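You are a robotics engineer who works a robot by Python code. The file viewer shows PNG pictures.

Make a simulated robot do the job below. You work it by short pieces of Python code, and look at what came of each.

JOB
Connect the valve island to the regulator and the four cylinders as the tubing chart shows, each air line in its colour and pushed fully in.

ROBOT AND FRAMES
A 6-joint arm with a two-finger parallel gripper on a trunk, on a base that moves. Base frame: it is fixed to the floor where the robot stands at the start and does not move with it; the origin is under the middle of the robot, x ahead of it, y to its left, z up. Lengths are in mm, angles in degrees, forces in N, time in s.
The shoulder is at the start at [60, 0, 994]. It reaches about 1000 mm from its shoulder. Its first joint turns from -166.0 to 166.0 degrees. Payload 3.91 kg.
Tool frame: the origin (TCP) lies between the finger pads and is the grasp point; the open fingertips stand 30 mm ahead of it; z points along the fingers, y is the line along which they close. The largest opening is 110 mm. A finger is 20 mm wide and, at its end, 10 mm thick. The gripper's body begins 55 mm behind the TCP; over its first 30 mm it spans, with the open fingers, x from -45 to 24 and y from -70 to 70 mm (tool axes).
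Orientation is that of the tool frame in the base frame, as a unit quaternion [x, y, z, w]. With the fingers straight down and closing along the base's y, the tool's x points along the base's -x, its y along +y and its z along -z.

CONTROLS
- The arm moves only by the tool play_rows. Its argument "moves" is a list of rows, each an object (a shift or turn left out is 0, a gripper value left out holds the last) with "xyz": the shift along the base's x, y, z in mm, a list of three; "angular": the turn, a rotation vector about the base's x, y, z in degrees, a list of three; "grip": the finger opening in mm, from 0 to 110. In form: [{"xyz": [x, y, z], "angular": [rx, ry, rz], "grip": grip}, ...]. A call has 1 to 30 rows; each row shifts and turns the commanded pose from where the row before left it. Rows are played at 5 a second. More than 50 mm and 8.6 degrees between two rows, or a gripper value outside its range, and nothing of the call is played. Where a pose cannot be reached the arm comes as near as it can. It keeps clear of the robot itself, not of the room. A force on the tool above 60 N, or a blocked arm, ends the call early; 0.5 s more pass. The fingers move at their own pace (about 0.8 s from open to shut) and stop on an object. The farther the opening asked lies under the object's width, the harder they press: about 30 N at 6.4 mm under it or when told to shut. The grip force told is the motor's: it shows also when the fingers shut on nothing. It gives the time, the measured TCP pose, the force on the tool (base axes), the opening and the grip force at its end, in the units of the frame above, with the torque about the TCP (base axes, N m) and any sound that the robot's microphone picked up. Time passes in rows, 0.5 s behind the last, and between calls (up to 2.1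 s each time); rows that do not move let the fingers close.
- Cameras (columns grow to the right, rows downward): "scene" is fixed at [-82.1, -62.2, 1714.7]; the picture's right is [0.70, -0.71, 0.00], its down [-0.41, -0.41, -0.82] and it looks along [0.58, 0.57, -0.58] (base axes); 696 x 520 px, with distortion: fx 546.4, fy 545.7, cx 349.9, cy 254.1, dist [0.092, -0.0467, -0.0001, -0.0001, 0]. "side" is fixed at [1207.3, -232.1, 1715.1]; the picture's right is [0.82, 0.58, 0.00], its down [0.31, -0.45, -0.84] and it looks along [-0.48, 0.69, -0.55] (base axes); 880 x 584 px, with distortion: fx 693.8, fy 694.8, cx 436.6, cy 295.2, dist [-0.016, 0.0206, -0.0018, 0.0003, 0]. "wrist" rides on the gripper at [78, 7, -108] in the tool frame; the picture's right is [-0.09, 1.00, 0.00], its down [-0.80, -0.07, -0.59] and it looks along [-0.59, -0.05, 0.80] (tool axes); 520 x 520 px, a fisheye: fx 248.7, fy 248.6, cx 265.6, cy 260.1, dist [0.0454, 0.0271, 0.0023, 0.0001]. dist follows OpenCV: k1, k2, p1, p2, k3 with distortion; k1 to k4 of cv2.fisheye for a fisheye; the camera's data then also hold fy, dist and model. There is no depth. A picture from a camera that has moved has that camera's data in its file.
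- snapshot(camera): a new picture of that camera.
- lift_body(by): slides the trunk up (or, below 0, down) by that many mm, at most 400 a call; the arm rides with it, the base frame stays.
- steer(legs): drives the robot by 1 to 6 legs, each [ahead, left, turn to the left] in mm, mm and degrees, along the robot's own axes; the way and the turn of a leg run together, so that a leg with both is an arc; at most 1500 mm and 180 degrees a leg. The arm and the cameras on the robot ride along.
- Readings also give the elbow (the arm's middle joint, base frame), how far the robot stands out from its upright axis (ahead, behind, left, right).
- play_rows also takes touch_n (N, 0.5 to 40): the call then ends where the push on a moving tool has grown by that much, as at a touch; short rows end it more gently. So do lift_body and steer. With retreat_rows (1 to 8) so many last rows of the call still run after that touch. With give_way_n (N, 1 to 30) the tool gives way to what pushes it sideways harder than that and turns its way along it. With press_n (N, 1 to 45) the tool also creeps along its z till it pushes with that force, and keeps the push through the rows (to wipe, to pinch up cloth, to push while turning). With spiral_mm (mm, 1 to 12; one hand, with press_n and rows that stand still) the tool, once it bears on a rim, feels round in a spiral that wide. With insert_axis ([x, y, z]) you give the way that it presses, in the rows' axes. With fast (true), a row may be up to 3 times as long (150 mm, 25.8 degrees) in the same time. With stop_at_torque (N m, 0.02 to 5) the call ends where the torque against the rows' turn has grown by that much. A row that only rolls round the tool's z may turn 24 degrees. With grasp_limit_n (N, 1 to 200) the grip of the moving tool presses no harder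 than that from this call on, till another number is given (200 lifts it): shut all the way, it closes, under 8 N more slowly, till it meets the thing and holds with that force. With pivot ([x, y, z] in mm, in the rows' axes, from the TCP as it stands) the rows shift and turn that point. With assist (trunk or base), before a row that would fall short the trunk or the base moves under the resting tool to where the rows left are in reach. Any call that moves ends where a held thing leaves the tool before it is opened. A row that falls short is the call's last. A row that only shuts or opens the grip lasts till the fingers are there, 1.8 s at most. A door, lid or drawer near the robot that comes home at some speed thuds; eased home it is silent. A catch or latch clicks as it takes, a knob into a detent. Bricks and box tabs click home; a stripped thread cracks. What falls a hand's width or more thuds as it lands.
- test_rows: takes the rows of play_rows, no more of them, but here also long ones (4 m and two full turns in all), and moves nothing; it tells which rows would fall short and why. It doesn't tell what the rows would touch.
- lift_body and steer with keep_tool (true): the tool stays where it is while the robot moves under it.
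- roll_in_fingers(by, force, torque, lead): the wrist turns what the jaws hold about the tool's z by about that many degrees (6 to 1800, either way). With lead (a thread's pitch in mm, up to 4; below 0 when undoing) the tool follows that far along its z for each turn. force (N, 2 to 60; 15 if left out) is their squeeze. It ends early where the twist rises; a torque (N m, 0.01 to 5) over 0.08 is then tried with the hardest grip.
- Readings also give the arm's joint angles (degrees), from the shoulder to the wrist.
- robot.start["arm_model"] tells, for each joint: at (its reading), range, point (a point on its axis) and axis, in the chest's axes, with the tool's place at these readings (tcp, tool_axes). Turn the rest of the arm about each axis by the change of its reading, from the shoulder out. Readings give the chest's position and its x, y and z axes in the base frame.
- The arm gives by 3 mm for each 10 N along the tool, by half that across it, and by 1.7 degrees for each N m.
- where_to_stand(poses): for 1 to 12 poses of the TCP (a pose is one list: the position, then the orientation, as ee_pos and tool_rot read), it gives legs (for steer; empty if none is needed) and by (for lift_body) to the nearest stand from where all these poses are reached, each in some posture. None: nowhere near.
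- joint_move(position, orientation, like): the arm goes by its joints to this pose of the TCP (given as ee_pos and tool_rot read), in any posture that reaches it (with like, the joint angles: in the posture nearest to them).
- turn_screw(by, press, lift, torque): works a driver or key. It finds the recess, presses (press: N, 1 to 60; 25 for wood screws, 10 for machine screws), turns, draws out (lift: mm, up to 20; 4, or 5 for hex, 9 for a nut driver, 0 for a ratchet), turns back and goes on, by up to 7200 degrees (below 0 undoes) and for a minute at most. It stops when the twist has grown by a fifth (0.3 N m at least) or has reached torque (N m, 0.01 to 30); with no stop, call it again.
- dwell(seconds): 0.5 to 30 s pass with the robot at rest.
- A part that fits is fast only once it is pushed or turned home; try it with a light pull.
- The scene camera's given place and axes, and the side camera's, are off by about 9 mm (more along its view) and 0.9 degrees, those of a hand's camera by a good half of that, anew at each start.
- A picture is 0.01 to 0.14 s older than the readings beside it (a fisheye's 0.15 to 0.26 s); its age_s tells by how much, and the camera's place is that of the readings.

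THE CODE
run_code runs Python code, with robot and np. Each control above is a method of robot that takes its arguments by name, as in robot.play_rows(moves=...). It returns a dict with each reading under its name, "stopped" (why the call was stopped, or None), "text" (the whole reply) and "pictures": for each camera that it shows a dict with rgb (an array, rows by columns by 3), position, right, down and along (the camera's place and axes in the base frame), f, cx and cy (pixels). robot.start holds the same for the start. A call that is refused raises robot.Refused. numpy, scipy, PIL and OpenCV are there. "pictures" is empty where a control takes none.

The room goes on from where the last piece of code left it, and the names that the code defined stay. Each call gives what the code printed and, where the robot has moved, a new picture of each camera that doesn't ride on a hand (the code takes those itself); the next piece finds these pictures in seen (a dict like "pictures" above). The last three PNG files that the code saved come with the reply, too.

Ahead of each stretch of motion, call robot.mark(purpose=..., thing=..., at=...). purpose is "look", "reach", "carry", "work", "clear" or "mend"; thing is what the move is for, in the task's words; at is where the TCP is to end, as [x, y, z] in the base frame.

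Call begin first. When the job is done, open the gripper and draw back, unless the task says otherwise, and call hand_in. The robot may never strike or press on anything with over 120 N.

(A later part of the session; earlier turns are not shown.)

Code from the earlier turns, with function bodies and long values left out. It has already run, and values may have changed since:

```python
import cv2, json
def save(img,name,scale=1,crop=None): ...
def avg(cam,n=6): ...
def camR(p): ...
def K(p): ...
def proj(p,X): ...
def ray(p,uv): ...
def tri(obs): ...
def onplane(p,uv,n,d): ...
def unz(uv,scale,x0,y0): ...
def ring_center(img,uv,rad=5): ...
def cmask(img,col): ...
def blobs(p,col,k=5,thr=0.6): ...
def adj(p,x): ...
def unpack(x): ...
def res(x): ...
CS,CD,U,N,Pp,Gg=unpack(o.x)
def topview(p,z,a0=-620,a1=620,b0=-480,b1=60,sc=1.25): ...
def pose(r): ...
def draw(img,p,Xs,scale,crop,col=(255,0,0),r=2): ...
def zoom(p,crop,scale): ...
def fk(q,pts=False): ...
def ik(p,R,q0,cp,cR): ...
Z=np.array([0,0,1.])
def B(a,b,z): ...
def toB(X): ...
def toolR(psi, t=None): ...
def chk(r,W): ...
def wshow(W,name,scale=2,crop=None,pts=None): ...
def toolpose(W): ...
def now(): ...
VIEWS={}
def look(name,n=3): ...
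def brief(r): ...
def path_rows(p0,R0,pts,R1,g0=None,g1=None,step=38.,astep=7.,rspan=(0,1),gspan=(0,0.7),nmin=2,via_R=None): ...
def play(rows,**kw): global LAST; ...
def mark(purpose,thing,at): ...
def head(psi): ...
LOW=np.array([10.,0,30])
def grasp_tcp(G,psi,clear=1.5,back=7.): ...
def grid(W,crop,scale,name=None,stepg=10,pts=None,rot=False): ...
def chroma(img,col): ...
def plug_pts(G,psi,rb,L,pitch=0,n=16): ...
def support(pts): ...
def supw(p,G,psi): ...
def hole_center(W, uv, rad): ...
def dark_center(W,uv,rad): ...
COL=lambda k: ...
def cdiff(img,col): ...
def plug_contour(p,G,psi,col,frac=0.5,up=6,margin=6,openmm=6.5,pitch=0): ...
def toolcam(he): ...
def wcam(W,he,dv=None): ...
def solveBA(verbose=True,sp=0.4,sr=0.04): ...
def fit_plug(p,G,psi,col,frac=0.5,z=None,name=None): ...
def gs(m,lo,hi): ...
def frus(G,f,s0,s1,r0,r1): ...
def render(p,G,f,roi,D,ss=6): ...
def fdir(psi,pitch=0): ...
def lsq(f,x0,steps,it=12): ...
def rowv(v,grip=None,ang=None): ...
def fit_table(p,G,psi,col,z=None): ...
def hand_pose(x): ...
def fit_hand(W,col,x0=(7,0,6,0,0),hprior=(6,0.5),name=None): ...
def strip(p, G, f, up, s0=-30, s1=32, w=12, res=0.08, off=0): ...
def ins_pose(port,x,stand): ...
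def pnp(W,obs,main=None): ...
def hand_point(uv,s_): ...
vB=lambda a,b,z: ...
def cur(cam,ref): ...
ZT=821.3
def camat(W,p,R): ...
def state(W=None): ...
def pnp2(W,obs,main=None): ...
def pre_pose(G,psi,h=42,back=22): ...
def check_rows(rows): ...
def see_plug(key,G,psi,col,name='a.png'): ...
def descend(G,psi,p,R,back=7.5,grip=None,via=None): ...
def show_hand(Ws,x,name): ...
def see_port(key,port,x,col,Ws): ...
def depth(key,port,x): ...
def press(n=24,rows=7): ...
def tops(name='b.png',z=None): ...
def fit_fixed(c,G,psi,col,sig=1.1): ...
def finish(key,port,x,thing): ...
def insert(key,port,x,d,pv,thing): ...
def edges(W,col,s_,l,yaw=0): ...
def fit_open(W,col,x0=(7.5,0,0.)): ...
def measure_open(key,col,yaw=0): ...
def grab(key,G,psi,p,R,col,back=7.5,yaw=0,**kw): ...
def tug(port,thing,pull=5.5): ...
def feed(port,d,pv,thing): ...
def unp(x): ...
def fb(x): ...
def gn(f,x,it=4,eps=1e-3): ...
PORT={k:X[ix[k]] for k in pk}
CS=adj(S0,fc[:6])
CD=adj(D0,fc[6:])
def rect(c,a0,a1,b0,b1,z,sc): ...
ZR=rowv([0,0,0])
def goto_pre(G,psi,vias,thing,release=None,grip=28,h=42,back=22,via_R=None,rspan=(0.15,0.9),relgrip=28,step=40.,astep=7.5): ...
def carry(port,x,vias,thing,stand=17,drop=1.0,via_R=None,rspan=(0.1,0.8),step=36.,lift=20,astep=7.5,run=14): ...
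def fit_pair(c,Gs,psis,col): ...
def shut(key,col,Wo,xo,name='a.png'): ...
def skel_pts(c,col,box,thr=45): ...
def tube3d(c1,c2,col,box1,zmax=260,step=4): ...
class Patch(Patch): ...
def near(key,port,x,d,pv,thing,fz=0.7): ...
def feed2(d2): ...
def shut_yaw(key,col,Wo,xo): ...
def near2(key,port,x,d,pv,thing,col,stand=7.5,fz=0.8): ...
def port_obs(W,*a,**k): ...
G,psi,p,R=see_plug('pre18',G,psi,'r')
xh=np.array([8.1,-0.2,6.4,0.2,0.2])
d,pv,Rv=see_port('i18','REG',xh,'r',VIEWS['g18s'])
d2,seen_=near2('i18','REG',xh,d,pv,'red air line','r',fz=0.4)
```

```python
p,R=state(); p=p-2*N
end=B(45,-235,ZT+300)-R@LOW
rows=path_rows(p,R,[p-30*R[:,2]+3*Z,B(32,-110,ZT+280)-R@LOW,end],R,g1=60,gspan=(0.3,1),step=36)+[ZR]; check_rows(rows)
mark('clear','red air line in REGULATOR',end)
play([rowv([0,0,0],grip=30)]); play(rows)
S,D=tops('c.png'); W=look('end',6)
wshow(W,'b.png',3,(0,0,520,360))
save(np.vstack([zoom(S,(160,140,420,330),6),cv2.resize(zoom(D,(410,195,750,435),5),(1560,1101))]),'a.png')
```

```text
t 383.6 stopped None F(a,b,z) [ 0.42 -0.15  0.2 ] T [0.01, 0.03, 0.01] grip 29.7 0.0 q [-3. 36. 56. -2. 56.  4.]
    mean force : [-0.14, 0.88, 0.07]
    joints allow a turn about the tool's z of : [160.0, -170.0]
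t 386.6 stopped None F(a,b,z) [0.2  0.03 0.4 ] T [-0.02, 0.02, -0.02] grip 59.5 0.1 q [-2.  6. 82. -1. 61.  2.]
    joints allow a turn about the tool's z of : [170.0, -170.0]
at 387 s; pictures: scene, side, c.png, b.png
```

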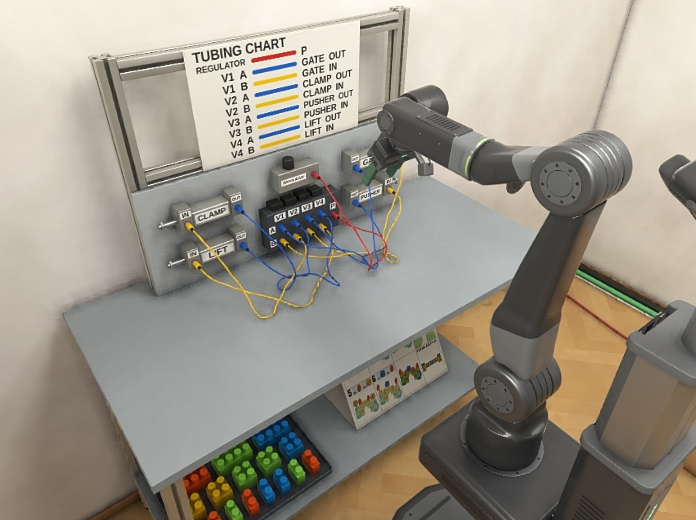

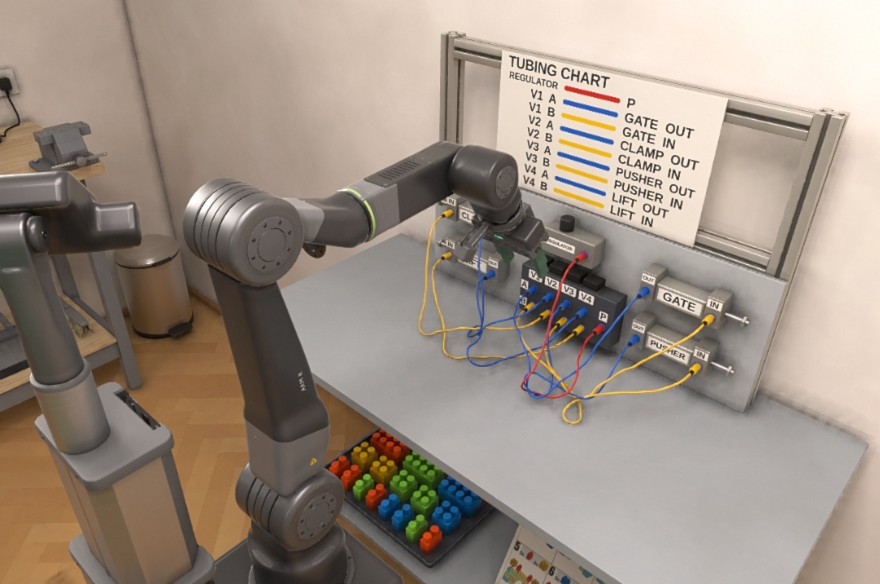

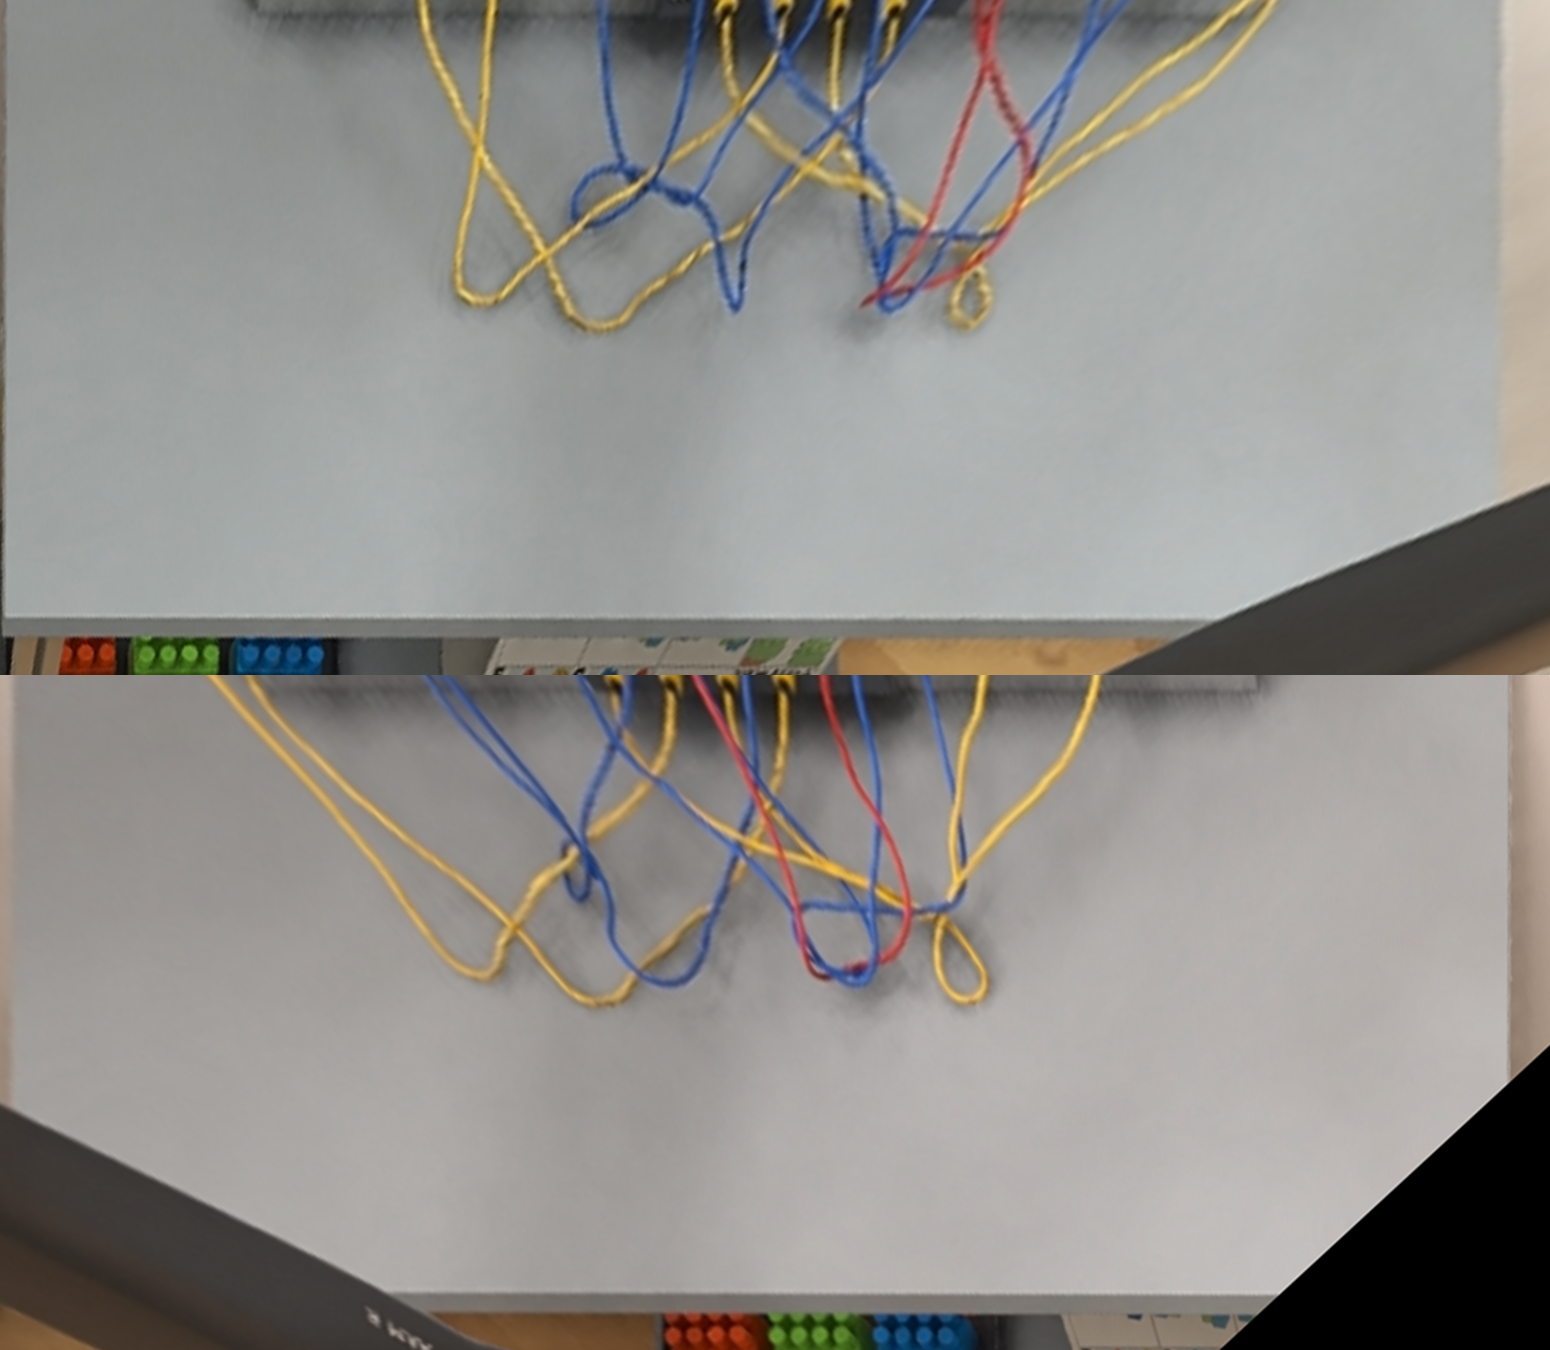

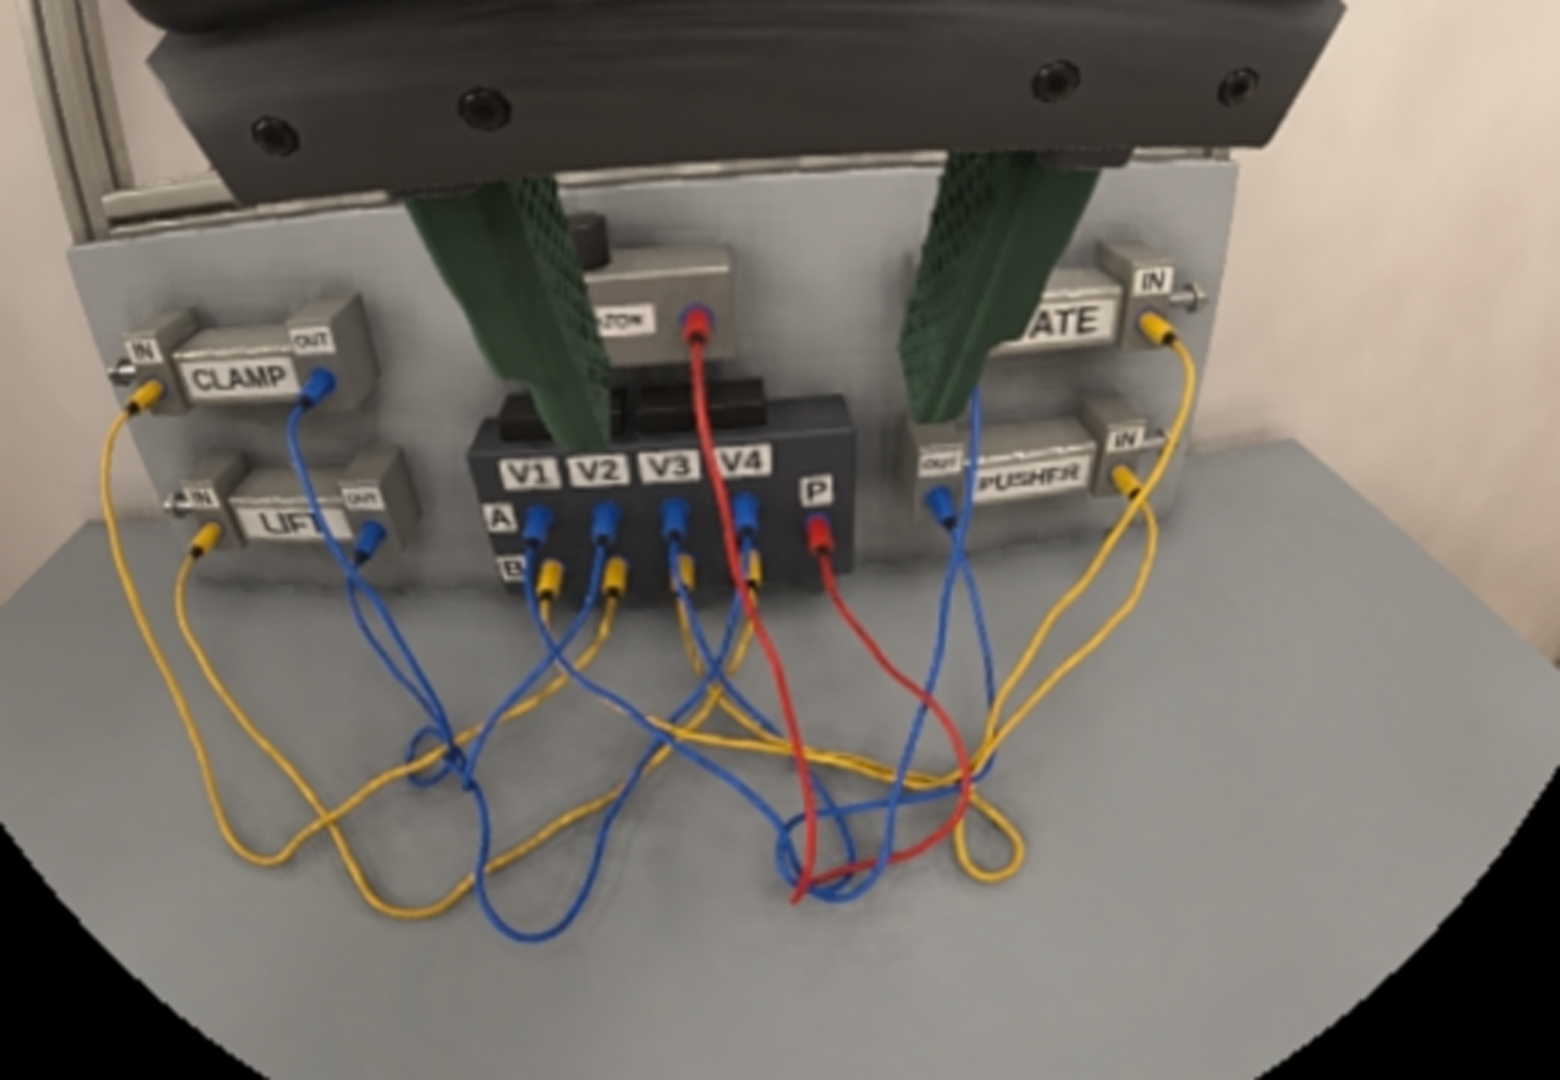

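```python
S=cur(avg('scene',6),CS); D=cur(avg('side',6),CD)
def tile(c,k):
    G=PORT[k]-12*N; m=proj(c,G)[0].astype(int); crop=(m[0]-13,m[1]-13,m[0]+14,m[1]+14); im=zoom(c,crop,8).copy()
    cv2.polylines(im,[((cv2.convexHull(proj(c,frus(G,N,-12,12,6,6)).astype(np.float32))[:,0]-crop[:2]+.5)*8-.5).round().astype(np.int32)],True,(0,255,0),1)
    cv2.putText(im,k,(4,16),0,0.55,(255,255,255),2); return im
ks=list(PORT); print(len(ks))
for c,nm in ((S,'a.png'),(D,'b.png')):
    t=[tile(c,k) for k in ks]; save(np.vstack([np.hstack(t[i:i+6]) for i in (0,6,12)]),nm)
save(zoom(S,(175,15,375,180),6),'c.png')
```

```text
18
at 387 s; pictures: a.png, b.png, c.png
```

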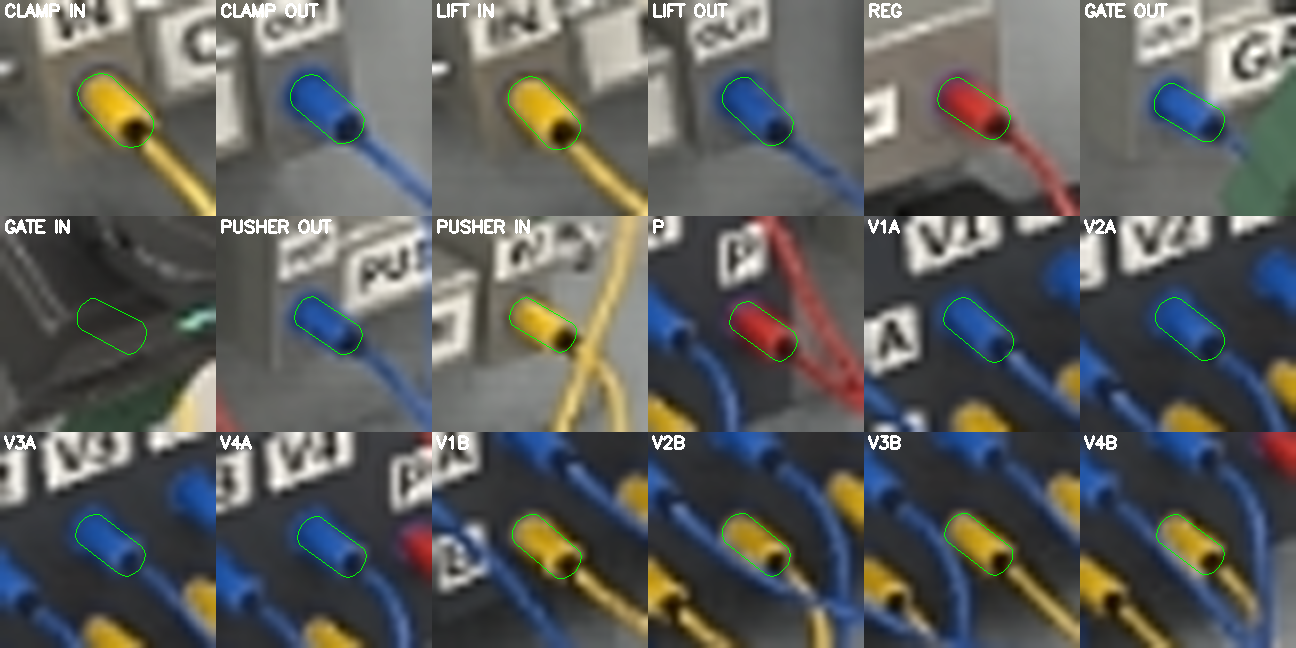

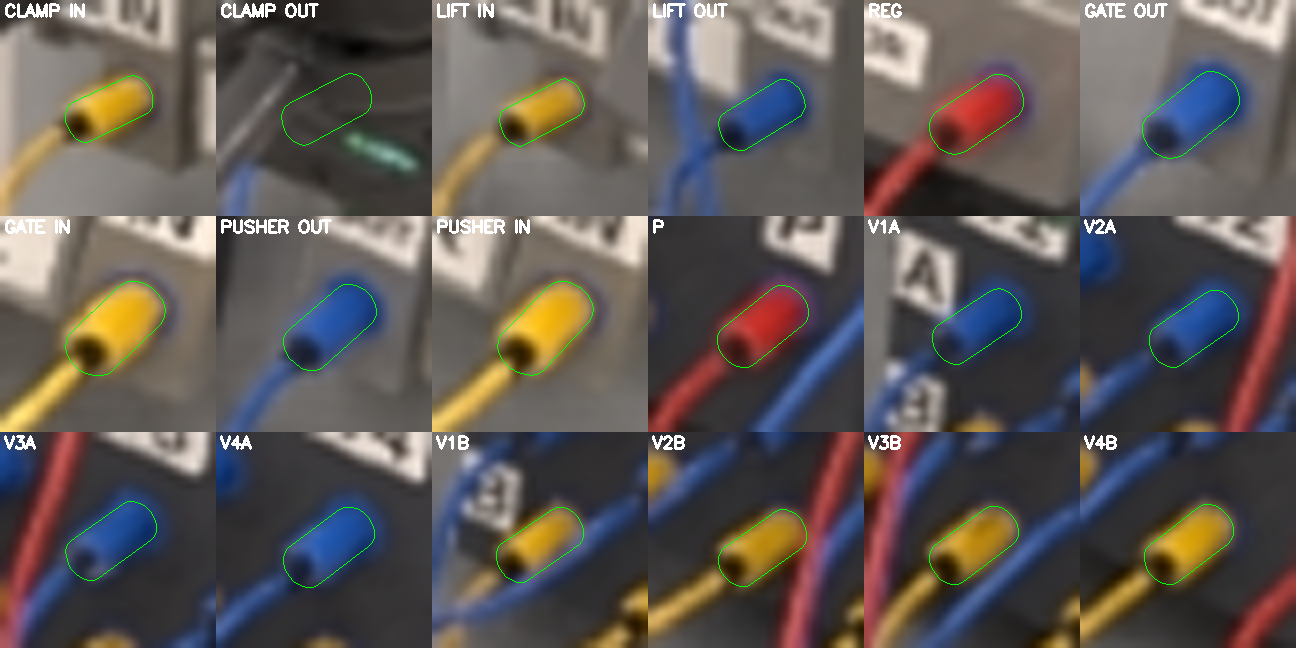

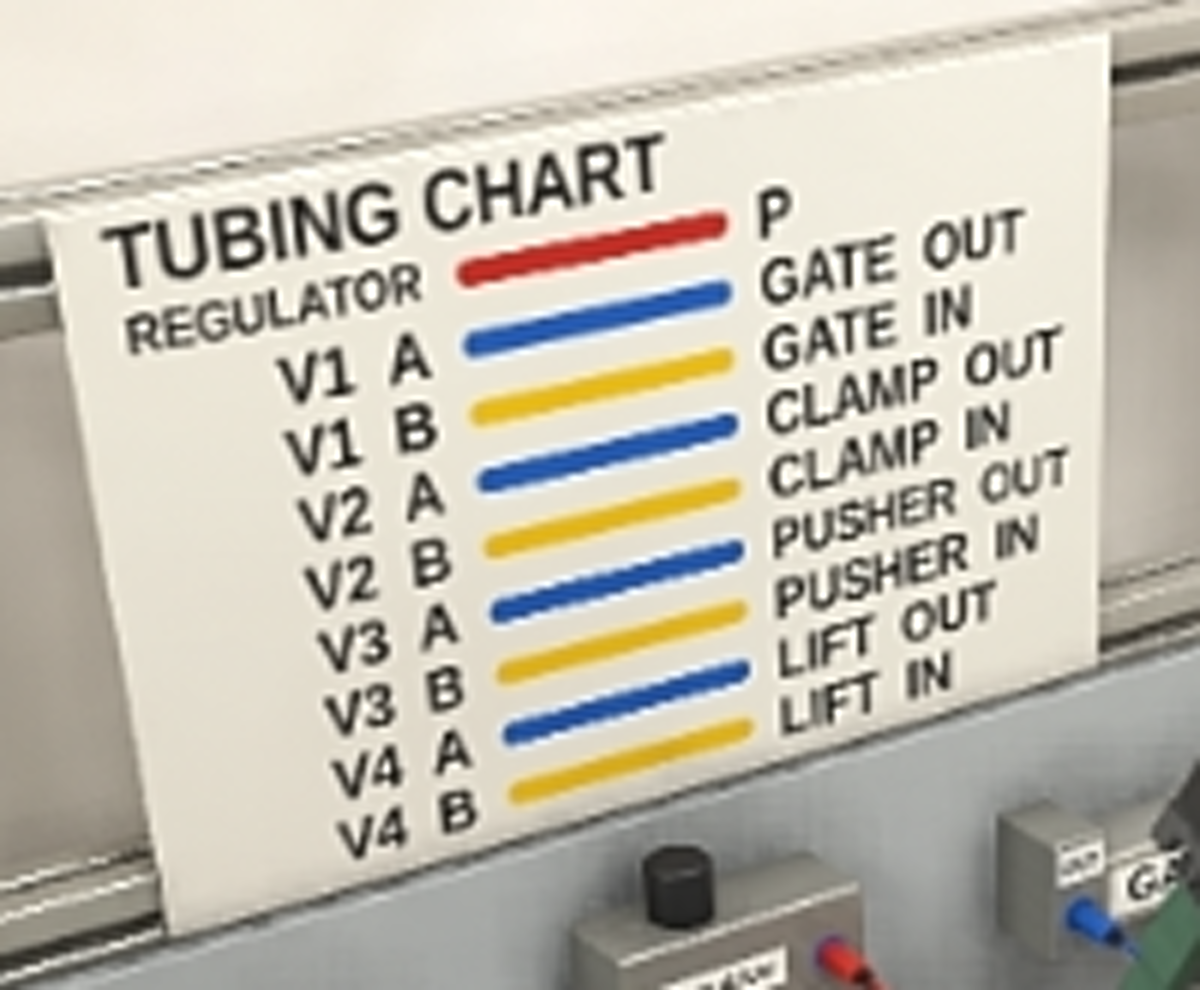

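Request:
hand_in()

```text
Handed in.
```

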